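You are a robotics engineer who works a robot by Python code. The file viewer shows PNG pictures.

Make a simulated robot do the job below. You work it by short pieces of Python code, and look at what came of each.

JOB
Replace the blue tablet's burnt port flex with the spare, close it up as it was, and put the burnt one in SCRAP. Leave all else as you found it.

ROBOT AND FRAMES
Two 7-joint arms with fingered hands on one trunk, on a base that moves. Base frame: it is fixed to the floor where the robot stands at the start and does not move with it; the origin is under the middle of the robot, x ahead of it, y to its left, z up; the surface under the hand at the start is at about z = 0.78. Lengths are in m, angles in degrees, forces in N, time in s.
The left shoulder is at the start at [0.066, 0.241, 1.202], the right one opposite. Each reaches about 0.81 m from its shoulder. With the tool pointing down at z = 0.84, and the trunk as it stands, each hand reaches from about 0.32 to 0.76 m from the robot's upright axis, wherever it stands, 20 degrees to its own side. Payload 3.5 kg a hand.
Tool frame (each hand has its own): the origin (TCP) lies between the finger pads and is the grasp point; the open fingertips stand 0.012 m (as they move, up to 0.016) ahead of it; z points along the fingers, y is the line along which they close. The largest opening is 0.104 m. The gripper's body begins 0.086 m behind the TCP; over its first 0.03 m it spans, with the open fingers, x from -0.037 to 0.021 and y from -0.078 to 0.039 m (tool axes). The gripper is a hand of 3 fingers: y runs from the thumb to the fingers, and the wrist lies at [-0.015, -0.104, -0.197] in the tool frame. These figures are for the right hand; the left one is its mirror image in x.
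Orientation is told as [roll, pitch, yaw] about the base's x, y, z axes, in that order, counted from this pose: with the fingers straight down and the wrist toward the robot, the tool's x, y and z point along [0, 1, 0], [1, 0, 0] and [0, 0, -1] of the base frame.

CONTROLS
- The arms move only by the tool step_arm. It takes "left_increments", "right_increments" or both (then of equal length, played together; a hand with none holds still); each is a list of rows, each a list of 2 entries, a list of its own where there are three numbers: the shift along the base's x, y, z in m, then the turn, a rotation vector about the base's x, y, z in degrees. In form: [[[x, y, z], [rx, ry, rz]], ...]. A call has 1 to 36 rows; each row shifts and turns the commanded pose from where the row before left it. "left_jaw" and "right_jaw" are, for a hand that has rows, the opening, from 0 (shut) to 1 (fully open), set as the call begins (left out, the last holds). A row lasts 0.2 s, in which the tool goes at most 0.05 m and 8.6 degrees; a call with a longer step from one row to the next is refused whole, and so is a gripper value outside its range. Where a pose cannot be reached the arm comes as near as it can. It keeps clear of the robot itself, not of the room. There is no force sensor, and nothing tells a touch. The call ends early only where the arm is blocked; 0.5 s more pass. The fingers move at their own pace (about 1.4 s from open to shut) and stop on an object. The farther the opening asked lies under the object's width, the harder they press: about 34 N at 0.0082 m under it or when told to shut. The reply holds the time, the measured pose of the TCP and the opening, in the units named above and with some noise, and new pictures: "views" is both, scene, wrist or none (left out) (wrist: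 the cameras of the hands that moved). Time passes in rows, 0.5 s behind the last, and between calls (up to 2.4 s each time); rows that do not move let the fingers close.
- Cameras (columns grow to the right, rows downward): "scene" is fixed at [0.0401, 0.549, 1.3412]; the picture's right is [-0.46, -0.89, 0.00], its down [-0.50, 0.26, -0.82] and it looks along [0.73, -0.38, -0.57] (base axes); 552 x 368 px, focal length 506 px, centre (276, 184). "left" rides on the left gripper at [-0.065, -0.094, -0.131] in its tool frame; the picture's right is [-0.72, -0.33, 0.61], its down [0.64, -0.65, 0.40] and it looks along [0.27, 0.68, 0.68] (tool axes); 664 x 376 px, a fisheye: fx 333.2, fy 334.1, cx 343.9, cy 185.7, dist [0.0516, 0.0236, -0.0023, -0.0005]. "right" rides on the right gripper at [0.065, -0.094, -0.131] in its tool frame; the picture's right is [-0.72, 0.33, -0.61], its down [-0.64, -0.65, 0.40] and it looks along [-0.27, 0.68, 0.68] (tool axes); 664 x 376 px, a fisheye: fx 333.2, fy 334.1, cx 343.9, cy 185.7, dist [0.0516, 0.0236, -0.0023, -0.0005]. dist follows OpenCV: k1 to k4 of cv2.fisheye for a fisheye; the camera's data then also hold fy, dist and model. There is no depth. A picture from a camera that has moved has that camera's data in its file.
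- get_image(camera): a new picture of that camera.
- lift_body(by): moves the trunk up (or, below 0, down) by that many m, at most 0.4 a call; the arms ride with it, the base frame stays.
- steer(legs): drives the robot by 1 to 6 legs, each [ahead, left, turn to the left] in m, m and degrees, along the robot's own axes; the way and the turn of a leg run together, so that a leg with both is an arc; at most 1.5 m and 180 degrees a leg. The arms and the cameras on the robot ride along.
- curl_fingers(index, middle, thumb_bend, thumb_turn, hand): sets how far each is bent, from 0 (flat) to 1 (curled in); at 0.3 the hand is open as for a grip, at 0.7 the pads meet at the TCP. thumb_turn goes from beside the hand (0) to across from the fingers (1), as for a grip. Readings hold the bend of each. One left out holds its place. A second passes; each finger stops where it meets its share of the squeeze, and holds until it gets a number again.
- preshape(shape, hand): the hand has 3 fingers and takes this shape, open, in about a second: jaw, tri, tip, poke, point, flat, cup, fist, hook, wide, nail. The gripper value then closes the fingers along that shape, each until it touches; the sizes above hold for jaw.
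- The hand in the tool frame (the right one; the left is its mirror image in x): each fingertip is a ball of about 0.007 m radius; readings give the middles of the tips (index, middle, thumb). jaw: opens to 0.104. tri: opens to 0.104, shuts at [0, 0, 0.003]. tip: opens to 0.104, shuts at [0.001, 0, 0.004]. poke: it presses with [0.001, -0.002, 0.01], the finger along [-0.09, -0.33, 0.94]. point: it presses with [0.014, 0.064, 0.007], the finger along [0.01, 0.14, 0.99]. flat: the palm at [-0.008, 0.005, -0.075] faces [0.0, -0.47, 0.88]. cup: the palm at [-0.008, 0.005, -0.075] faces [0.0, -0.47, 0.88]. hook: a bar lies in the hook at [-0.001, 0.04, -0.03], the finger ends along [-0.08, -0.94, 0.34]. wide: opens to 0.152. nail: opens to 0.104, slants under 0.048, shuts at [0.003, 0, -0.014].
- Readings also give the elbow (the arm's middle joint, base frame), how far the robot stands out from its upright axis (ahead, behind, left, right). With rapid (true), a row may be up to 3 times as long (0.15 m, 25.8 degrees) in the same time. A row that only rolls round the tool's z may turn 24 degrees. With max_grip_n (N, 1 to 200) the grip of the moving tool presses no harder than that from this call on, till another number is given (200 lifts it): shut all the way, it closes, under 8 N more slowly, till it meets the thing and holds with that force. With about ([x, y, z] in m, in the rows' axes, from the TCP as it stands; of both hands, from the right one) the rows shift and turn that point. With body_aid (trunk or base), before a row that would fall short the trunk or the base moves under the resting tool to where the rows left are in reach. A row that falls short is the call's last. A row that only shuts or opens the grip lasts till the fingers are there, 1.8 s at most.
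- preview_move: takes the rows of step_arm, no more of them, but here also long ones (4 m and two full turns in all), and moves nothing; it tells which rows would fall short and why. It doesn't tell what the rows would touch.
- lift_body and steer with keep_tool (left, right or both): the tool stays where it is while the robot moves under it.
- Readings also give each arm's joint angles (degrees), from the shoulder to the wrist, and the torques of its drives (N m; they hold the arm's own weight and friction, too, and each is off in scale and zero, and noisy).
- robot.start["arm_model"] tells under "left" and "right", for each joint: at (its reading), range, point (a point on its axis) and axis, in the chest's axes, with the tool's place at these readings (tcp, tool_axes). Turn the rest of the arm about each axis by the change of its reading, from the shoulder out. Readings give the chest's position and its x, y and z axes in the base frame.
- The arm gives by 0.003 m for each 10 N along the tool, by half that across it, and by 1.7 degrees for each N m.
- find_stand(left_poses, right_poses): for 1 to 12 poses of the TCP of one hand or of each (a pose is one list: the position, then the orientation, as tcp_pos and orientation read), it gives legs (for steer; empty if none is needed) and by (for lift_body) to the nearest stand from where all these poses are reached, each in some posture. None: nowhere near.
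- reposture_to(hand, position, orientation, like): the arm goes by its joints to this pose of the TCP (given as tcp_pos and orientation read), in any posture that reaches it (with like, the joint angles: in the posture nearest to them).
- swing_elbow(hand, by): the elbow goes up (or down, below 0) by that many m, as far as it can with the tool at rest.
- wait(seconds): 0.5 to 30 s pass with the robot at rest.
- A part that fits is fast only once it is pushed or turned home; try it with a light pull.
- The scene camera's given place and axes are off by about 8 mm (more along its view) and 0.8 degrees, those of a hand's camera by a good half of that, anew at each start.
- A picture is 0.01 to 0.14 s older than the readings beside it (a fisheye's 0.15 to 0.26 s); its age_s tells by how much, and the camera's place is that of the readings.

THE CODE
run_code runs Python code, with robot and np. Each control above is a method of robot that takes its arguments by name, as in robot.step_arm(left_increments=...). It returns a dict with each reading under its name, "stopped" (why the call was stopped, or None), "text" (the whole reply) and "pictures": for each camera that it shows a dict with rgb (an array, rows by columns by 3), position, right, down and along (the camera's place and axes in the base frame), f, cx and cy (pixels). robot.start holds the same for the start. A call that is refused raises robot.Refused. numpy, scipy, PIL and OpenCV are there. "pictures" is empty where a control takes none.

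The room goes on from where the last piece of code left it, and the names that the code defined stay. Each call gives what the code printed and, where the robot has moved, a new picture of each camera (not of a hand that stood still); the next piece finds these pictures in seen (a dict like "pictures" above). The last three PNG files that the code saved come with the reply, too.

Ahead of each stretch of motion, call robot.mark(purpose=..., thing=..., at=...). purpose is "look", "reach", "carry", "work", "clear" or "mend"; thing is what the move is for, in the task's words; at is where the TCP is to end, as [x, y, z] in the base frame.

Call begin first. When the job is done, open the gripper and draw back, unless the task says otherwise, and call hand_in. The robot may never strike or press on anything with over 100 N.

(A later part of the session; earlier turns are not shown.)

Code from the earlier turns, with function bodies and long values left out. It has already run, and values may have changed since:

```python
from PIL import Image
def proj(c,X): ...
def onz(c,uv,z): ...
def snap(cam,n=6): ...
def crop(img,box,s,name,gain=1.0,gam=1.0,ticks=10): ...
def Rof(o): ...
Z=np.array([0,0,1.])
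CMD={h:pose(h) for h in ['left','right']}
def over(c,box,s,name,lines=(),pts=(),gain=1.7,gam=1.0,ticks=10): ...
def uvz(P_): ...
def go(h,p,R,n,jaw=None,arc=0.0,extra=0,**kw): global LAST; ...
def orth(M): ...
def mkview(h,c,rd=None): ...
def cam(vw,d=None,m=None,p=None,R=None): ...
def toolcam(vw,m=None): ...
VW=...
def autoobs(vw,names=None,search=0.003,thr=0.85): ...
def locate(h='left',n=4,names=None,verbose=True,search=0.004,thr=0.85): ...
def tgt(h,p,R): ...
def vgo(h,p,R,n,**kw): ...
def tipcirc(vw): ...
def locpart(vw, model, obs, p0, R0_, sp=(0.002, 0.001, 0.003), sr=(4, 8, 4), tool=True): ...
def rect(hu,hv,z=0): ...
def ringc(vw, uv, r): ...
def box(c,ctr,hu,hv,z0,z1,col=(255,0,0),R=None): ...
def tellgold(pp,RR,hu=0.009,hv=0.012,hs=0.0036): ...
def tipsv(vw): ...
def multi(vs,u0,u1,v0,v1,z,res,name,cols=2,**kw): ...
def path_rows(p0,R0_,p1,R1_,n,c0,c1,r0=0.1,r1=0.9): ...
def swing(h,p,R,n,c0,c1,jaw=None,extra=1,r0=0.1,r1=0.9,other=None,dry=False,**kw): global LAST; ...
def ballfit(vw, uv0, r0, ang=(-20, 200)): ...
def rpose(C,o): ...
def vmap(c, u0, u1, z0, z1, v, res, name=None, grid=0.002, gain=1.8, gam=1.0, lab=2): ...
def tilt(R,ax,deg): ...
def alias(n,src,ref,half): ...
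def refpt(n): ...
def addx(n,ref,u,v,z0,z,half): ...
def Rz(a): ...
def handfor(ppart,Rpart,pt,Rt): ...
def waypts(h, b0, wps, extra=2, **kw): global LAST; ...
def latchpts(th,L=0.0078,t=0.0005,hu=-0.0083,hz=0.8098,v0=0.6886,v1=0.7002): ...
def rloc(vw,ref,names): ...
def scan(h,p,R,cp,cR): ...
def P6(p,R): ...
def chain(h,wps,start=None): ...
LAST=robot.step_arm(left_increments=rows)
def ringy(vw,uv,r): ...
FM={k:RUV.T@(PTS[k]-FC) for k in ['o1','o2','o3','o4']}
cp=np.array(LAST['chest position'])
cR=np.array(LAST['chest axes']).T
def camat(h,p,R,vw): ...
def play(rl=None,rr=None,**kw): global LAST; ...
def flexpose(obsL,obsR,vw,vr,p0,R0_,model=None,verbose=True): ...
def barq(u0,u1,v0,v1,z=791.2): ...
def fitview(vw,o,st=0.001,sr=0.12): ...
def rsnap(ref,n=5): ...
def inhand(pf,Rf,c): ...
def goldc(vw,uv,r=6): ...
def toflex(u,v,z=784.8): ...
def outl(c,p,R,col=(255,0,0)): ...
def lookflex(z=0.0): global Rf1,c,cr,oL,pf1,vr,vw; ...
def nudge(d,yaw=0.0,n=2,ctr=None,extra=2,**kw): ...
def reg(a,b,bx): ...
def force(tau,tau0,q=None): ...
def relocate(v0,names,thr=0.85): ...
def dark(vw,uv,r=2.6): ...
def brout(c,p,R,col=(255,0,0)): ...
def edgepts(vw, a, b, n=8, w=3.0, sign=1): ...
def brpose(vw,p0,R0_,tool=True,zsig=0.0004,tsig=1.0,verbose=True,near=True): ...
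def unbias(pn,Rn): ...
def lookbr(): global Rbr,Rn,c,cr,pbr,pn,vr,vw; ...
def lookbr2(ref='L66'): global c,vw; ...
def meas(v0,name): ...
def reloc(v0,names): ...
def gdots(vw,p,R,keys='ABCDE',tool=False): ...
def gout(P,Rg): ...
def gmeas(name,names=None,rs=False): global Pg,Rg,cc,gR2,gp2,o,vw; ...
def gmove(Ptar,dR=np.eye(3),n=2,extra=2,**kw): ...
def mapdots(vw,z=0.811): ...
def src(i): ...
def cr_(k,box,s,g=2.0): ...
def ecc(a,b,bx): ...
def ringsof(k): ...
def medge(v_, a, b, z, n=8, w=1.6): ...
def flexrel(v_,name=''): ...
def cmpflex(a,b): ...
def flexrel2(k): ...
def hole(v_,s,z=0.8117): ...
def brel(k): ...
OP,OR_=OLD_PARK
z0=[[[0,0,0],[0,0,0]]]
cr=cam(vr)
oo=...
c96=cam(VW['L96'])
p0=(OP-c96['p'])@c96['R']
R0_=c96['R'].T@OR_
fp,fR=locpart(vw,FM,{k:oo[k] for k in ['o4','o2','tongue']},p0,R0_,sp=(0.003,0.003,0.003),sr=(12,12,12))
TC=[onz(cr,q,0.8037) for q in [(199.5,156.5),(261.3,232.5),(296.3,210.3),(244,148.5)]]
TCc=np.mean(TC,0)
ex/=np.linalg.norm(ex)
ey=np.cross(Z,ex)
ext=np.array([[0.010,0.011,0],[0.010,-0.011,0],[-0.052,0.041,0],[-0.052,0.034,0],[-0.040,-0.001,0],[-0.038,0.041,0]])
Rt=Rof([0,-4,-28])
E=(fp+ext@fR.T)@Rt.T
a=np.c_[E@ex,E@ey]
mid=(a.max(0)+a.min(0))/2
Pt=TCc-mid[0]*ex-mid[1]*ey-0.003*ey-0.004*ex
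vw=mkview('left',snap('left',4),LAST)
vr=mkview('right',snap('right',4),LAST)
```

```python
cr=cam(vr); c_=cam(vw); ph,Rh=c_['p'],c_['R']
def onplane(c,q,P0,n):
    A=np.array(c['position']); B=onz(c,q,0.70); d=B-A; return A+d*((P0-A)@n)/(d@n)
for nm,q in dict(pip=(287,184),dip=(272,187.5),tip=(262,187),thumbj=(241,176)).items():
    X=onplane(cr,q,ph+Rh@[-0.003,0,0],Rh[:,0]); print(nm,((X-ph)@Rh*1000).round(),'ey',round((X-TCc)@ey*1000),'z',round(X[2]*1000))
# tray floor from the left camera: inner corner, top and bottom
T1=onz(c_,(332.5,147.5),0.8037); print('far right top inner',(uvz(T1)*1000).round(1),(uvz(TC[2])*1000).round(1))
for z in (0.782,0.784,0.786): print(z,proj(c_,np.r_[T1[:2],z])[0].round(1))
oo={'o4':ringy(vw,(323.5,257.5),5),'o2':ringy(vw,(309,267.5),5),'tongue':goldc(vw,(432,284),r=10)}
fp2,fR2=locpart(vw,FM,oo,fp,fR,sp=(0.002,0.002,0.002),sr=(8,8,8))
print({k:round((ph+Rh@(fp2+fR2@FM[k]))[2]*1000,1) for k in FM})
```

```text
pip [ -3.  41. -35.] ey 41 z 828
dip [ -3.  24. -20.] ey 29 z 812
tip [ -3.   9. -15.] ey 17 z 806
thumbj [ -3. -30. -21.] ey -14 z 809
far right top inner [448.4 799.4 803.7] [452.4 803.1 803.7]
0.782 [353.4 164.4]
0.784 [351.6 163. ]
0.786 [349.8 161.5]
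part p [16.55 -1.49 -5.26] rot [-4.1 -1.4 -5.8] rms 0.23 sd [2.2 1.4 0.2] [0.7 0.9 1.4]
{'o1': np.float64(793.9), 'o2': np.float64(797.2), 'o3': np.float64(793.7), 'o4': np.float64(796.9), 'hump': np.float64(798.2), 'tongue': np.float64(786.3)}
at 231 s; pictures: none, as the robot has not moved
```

```python
go('left',Pt,Rt,3)
robot.mark(purpose='clear',thing='burnt port flex',at=Pt.tolist())
go('left',*CMD['left'],1,jaw=0.16,extra=1)
vw=mkview('left',snap('left',4),LAST); VW['L99']=vw
over(toolcam(vw),(260,170,480,350),5,'a.png',gain=1.8,ticks=20)
PE=np.array([0.70,0.09,0.97]); RE=Rof([0,0,-25])
swing('left',PE,RE,14,Z*0.10,np.array([0.05,-0.04,-0.0]),dry=True)
```

```text
t 234.5 stop None left uvz [381.8 776.7 782.4] cmd [382.2 777.4 784. ] [-0.1, -4.2, -28.2] w 0.0028
   tips [[-3.9, 6.8, -12.4], [-2.7, -10.7, -15.1]] bend [0.75, 1.0, 0.5, 1.0] tau [10.28, -1.77, 3.45, -0.7, 0.08, 0.98, 0.01]
t 236.1 stop None left uvz [381.7 777.  782.4] cmd [382.2 777.4 784. ] [-0.1, -4.2, -28.2] w 0.0166
   tips [[-3.4, 16.1, -13.3], [-1.8, -16.0, -14.8]] bend [0.72, 0.94, 0.5, 1.0] tau [10.4, -1.47, 3.32, -0.54, 0.05, 0.88, 0.04]
left_increments [[382, 777, 794], [380, 776, 808], [375, 773, 827], [366, 768, 848], [353, 760, 871], [335, 750, 893], [314, 738, 914], [291, 725, 933], [269, 712, 947], [248, 701, 958], [231, 691, 965], [218, 684, 968], [208, 679, 970], [202, 676, 970], [202, 676, 970]]
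max 0.03227484956215411 0.5200886018398401
every row is in reach
left fingertips at the last pose, as now bent (base frame): [[0.713, 0.08, 0.981], [0.7, 0.099, 1.016], [0.684, 0.094, 0.984]]
at 239 s; pictures: scene, left, a.png
```

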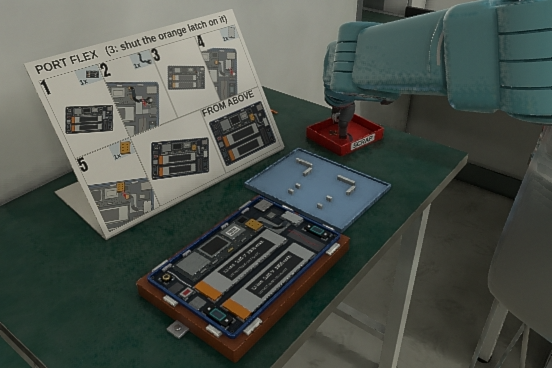

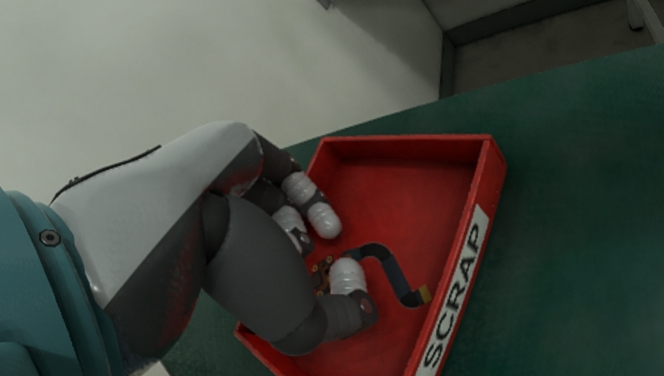

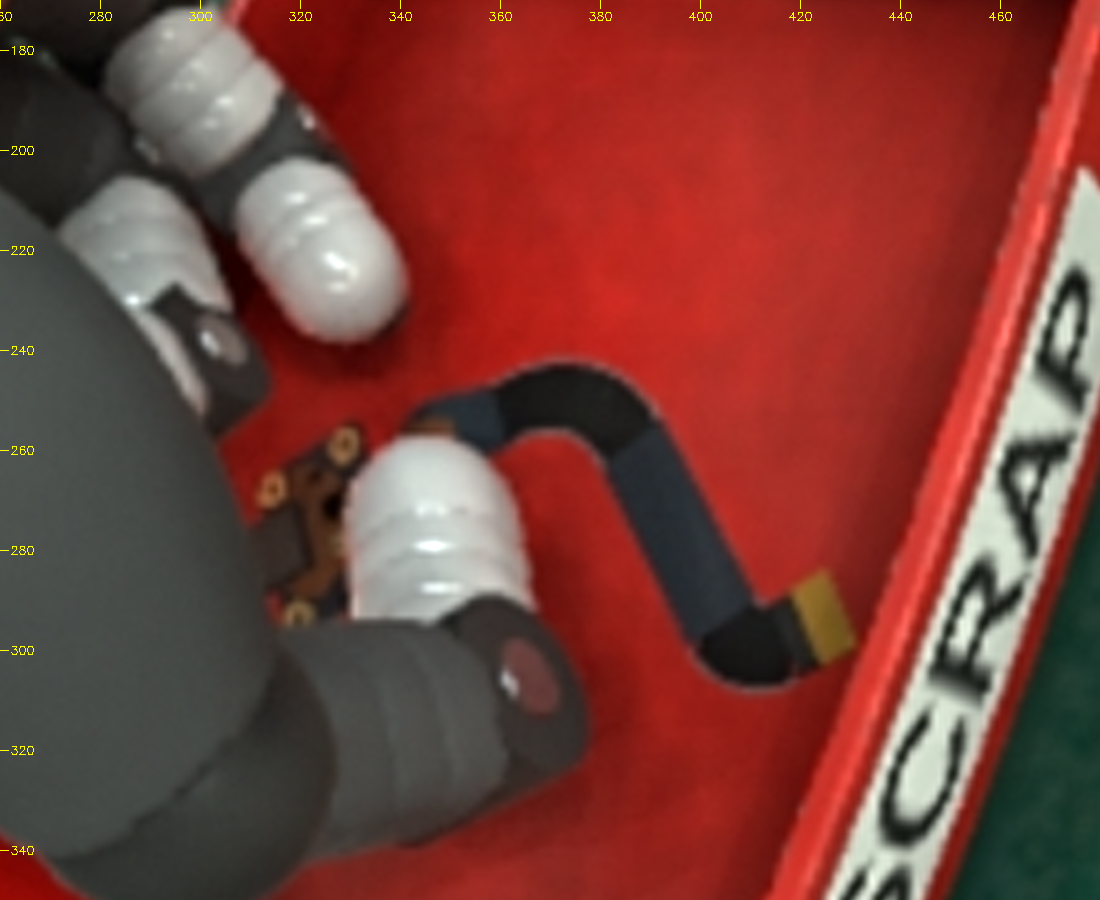

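```python
robot.mark(purpose='clear',thing='burnt port flex',at=PE.tolist())
rows=path_rows(*CMD['left'],PE,RE,14,Z*0.10,np.array([0.05,-0.04,0.0]))
play(rows[:3]); play(rows[3:]+z0,left_jaw=1.0)
sc=snap('scene',12); s0=robot.start['pictures']['scene']
Image.fromarray(np.vstack([crop(x['rgb'],(130,100,400,368),3,None,gain=1.6,ticks=50) for x in (sc,)]+[])).save('a.png')
Image.fromarray(np.hstack([crop(x['rgb'],(130,100,400,368),3,None,gain=1.6,ticks=50) for x in (sc,s0)])).save('a.png')
vr=mkview('right',snap('right',8),LAST); cr=cam(vr)
Image.fromarray(crop(vr['rgb'],(0,0,310,255),4,None,gain=1.8,ticks=50)).save('b.png')
for nm,bx in dict(tabNear=(215,310,260,345),tabLeft=(148,265,185,300),cover=(246,216,266,232),mat=(245,172,275,195),tray=(330,138,384,158),card=(40,150,120,240)).items(): print(nm,ecc(s0,sc,bx))
```

```text
t 240.1 stop None left uvz [374.9 771.8 825.7] cmd [374.9 773.1 826.7] [0.0, -3.8, -27.6] w 0.0166
   tips [[-3.4, 16.1, -13.3], [-1.8, -16.0, -14.8]] bend [0.72, 0.93, 0.5, 1.0] tau [10.44, -0.49, 5.14, -0.71, 0.05, 0.67, 0.03]
t 243.0 stop None left uvz [202.7 676.1 969.3] cmd [202.5 676.1 970. ] [0.2, 0.0, -25.1] w 0.0951
   tips [[0.9, 57.6, 3.2], [-0.9, -59.9, 0.8]] bend [0.31, 0.93, 0.34, 0.97] tau [8.08, -0.05, 6.71, 0.16, -0.18, 0.46, -0.04]
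tabNear [-0.23  0.19]
tabLeft [-0.09  0.06]
cover [0.03 0.19]
mat [-0.02  0.07]
tray [ 0.01 -0.04]
card [-0.06  0.02]
at 251 s; pictures: scene, left, a.png, b.png
```

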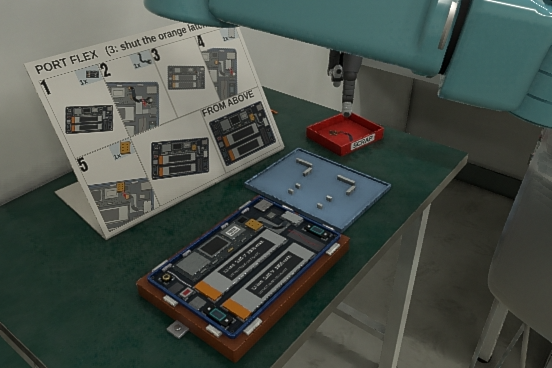

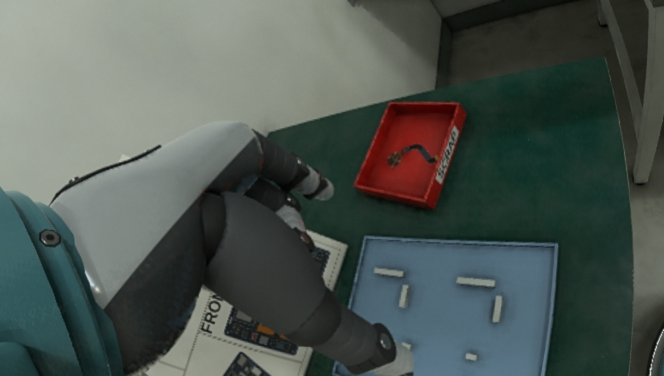

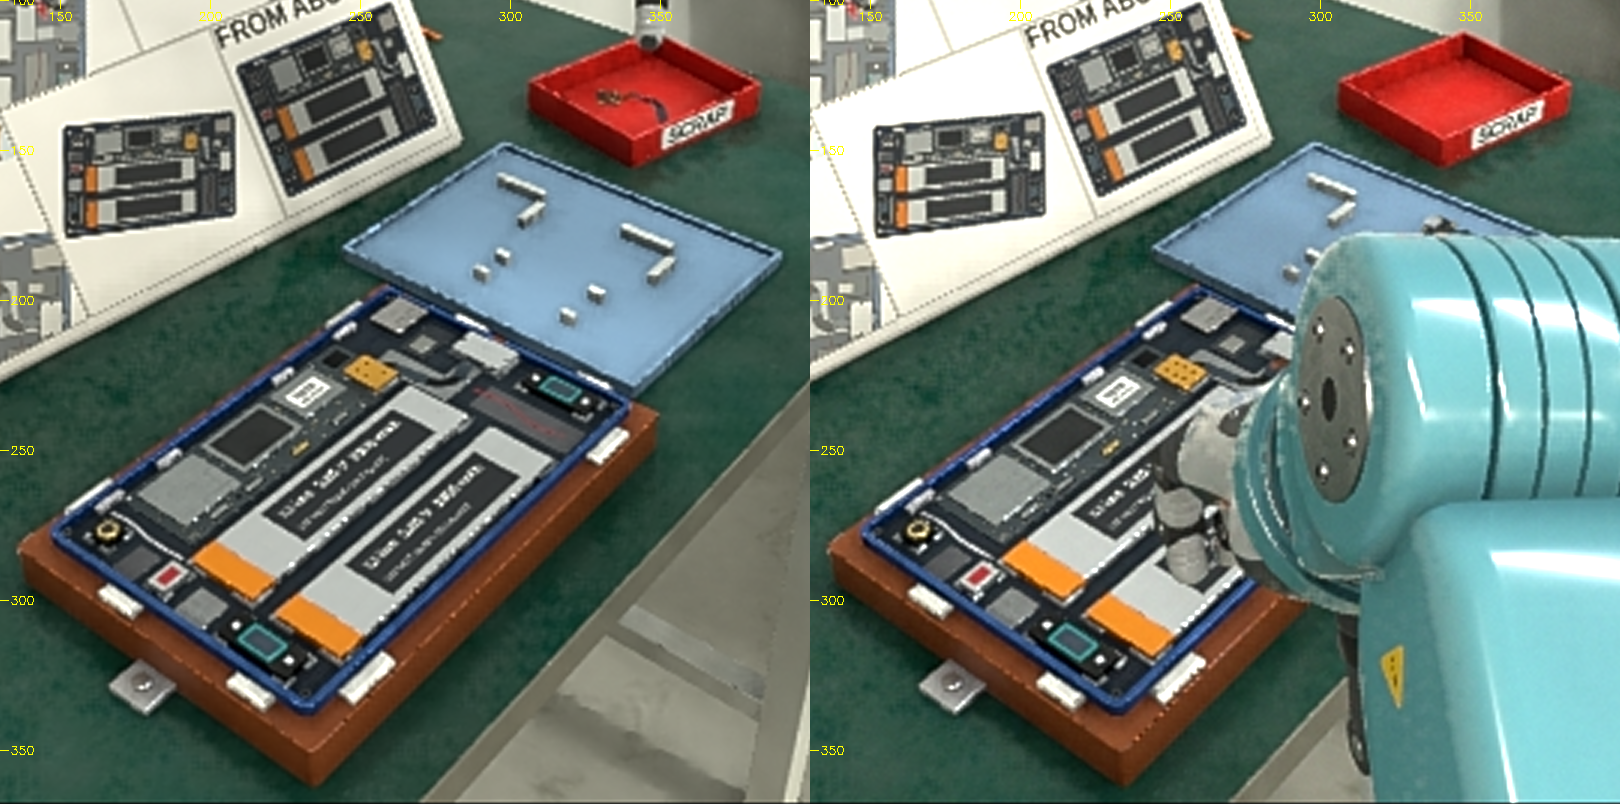

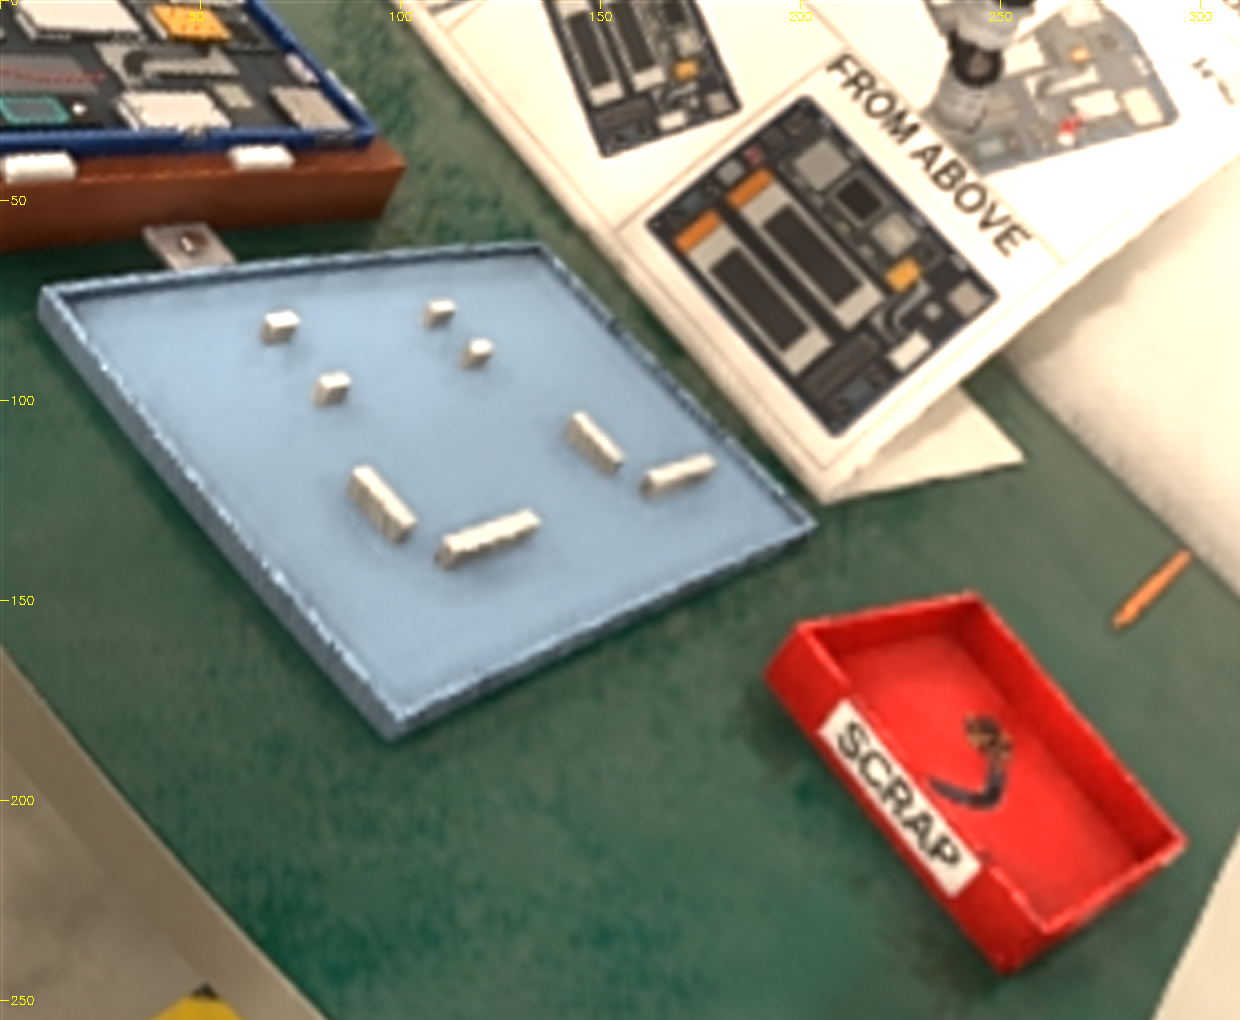

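Request:
hand_in()

```text
Handed in.
```

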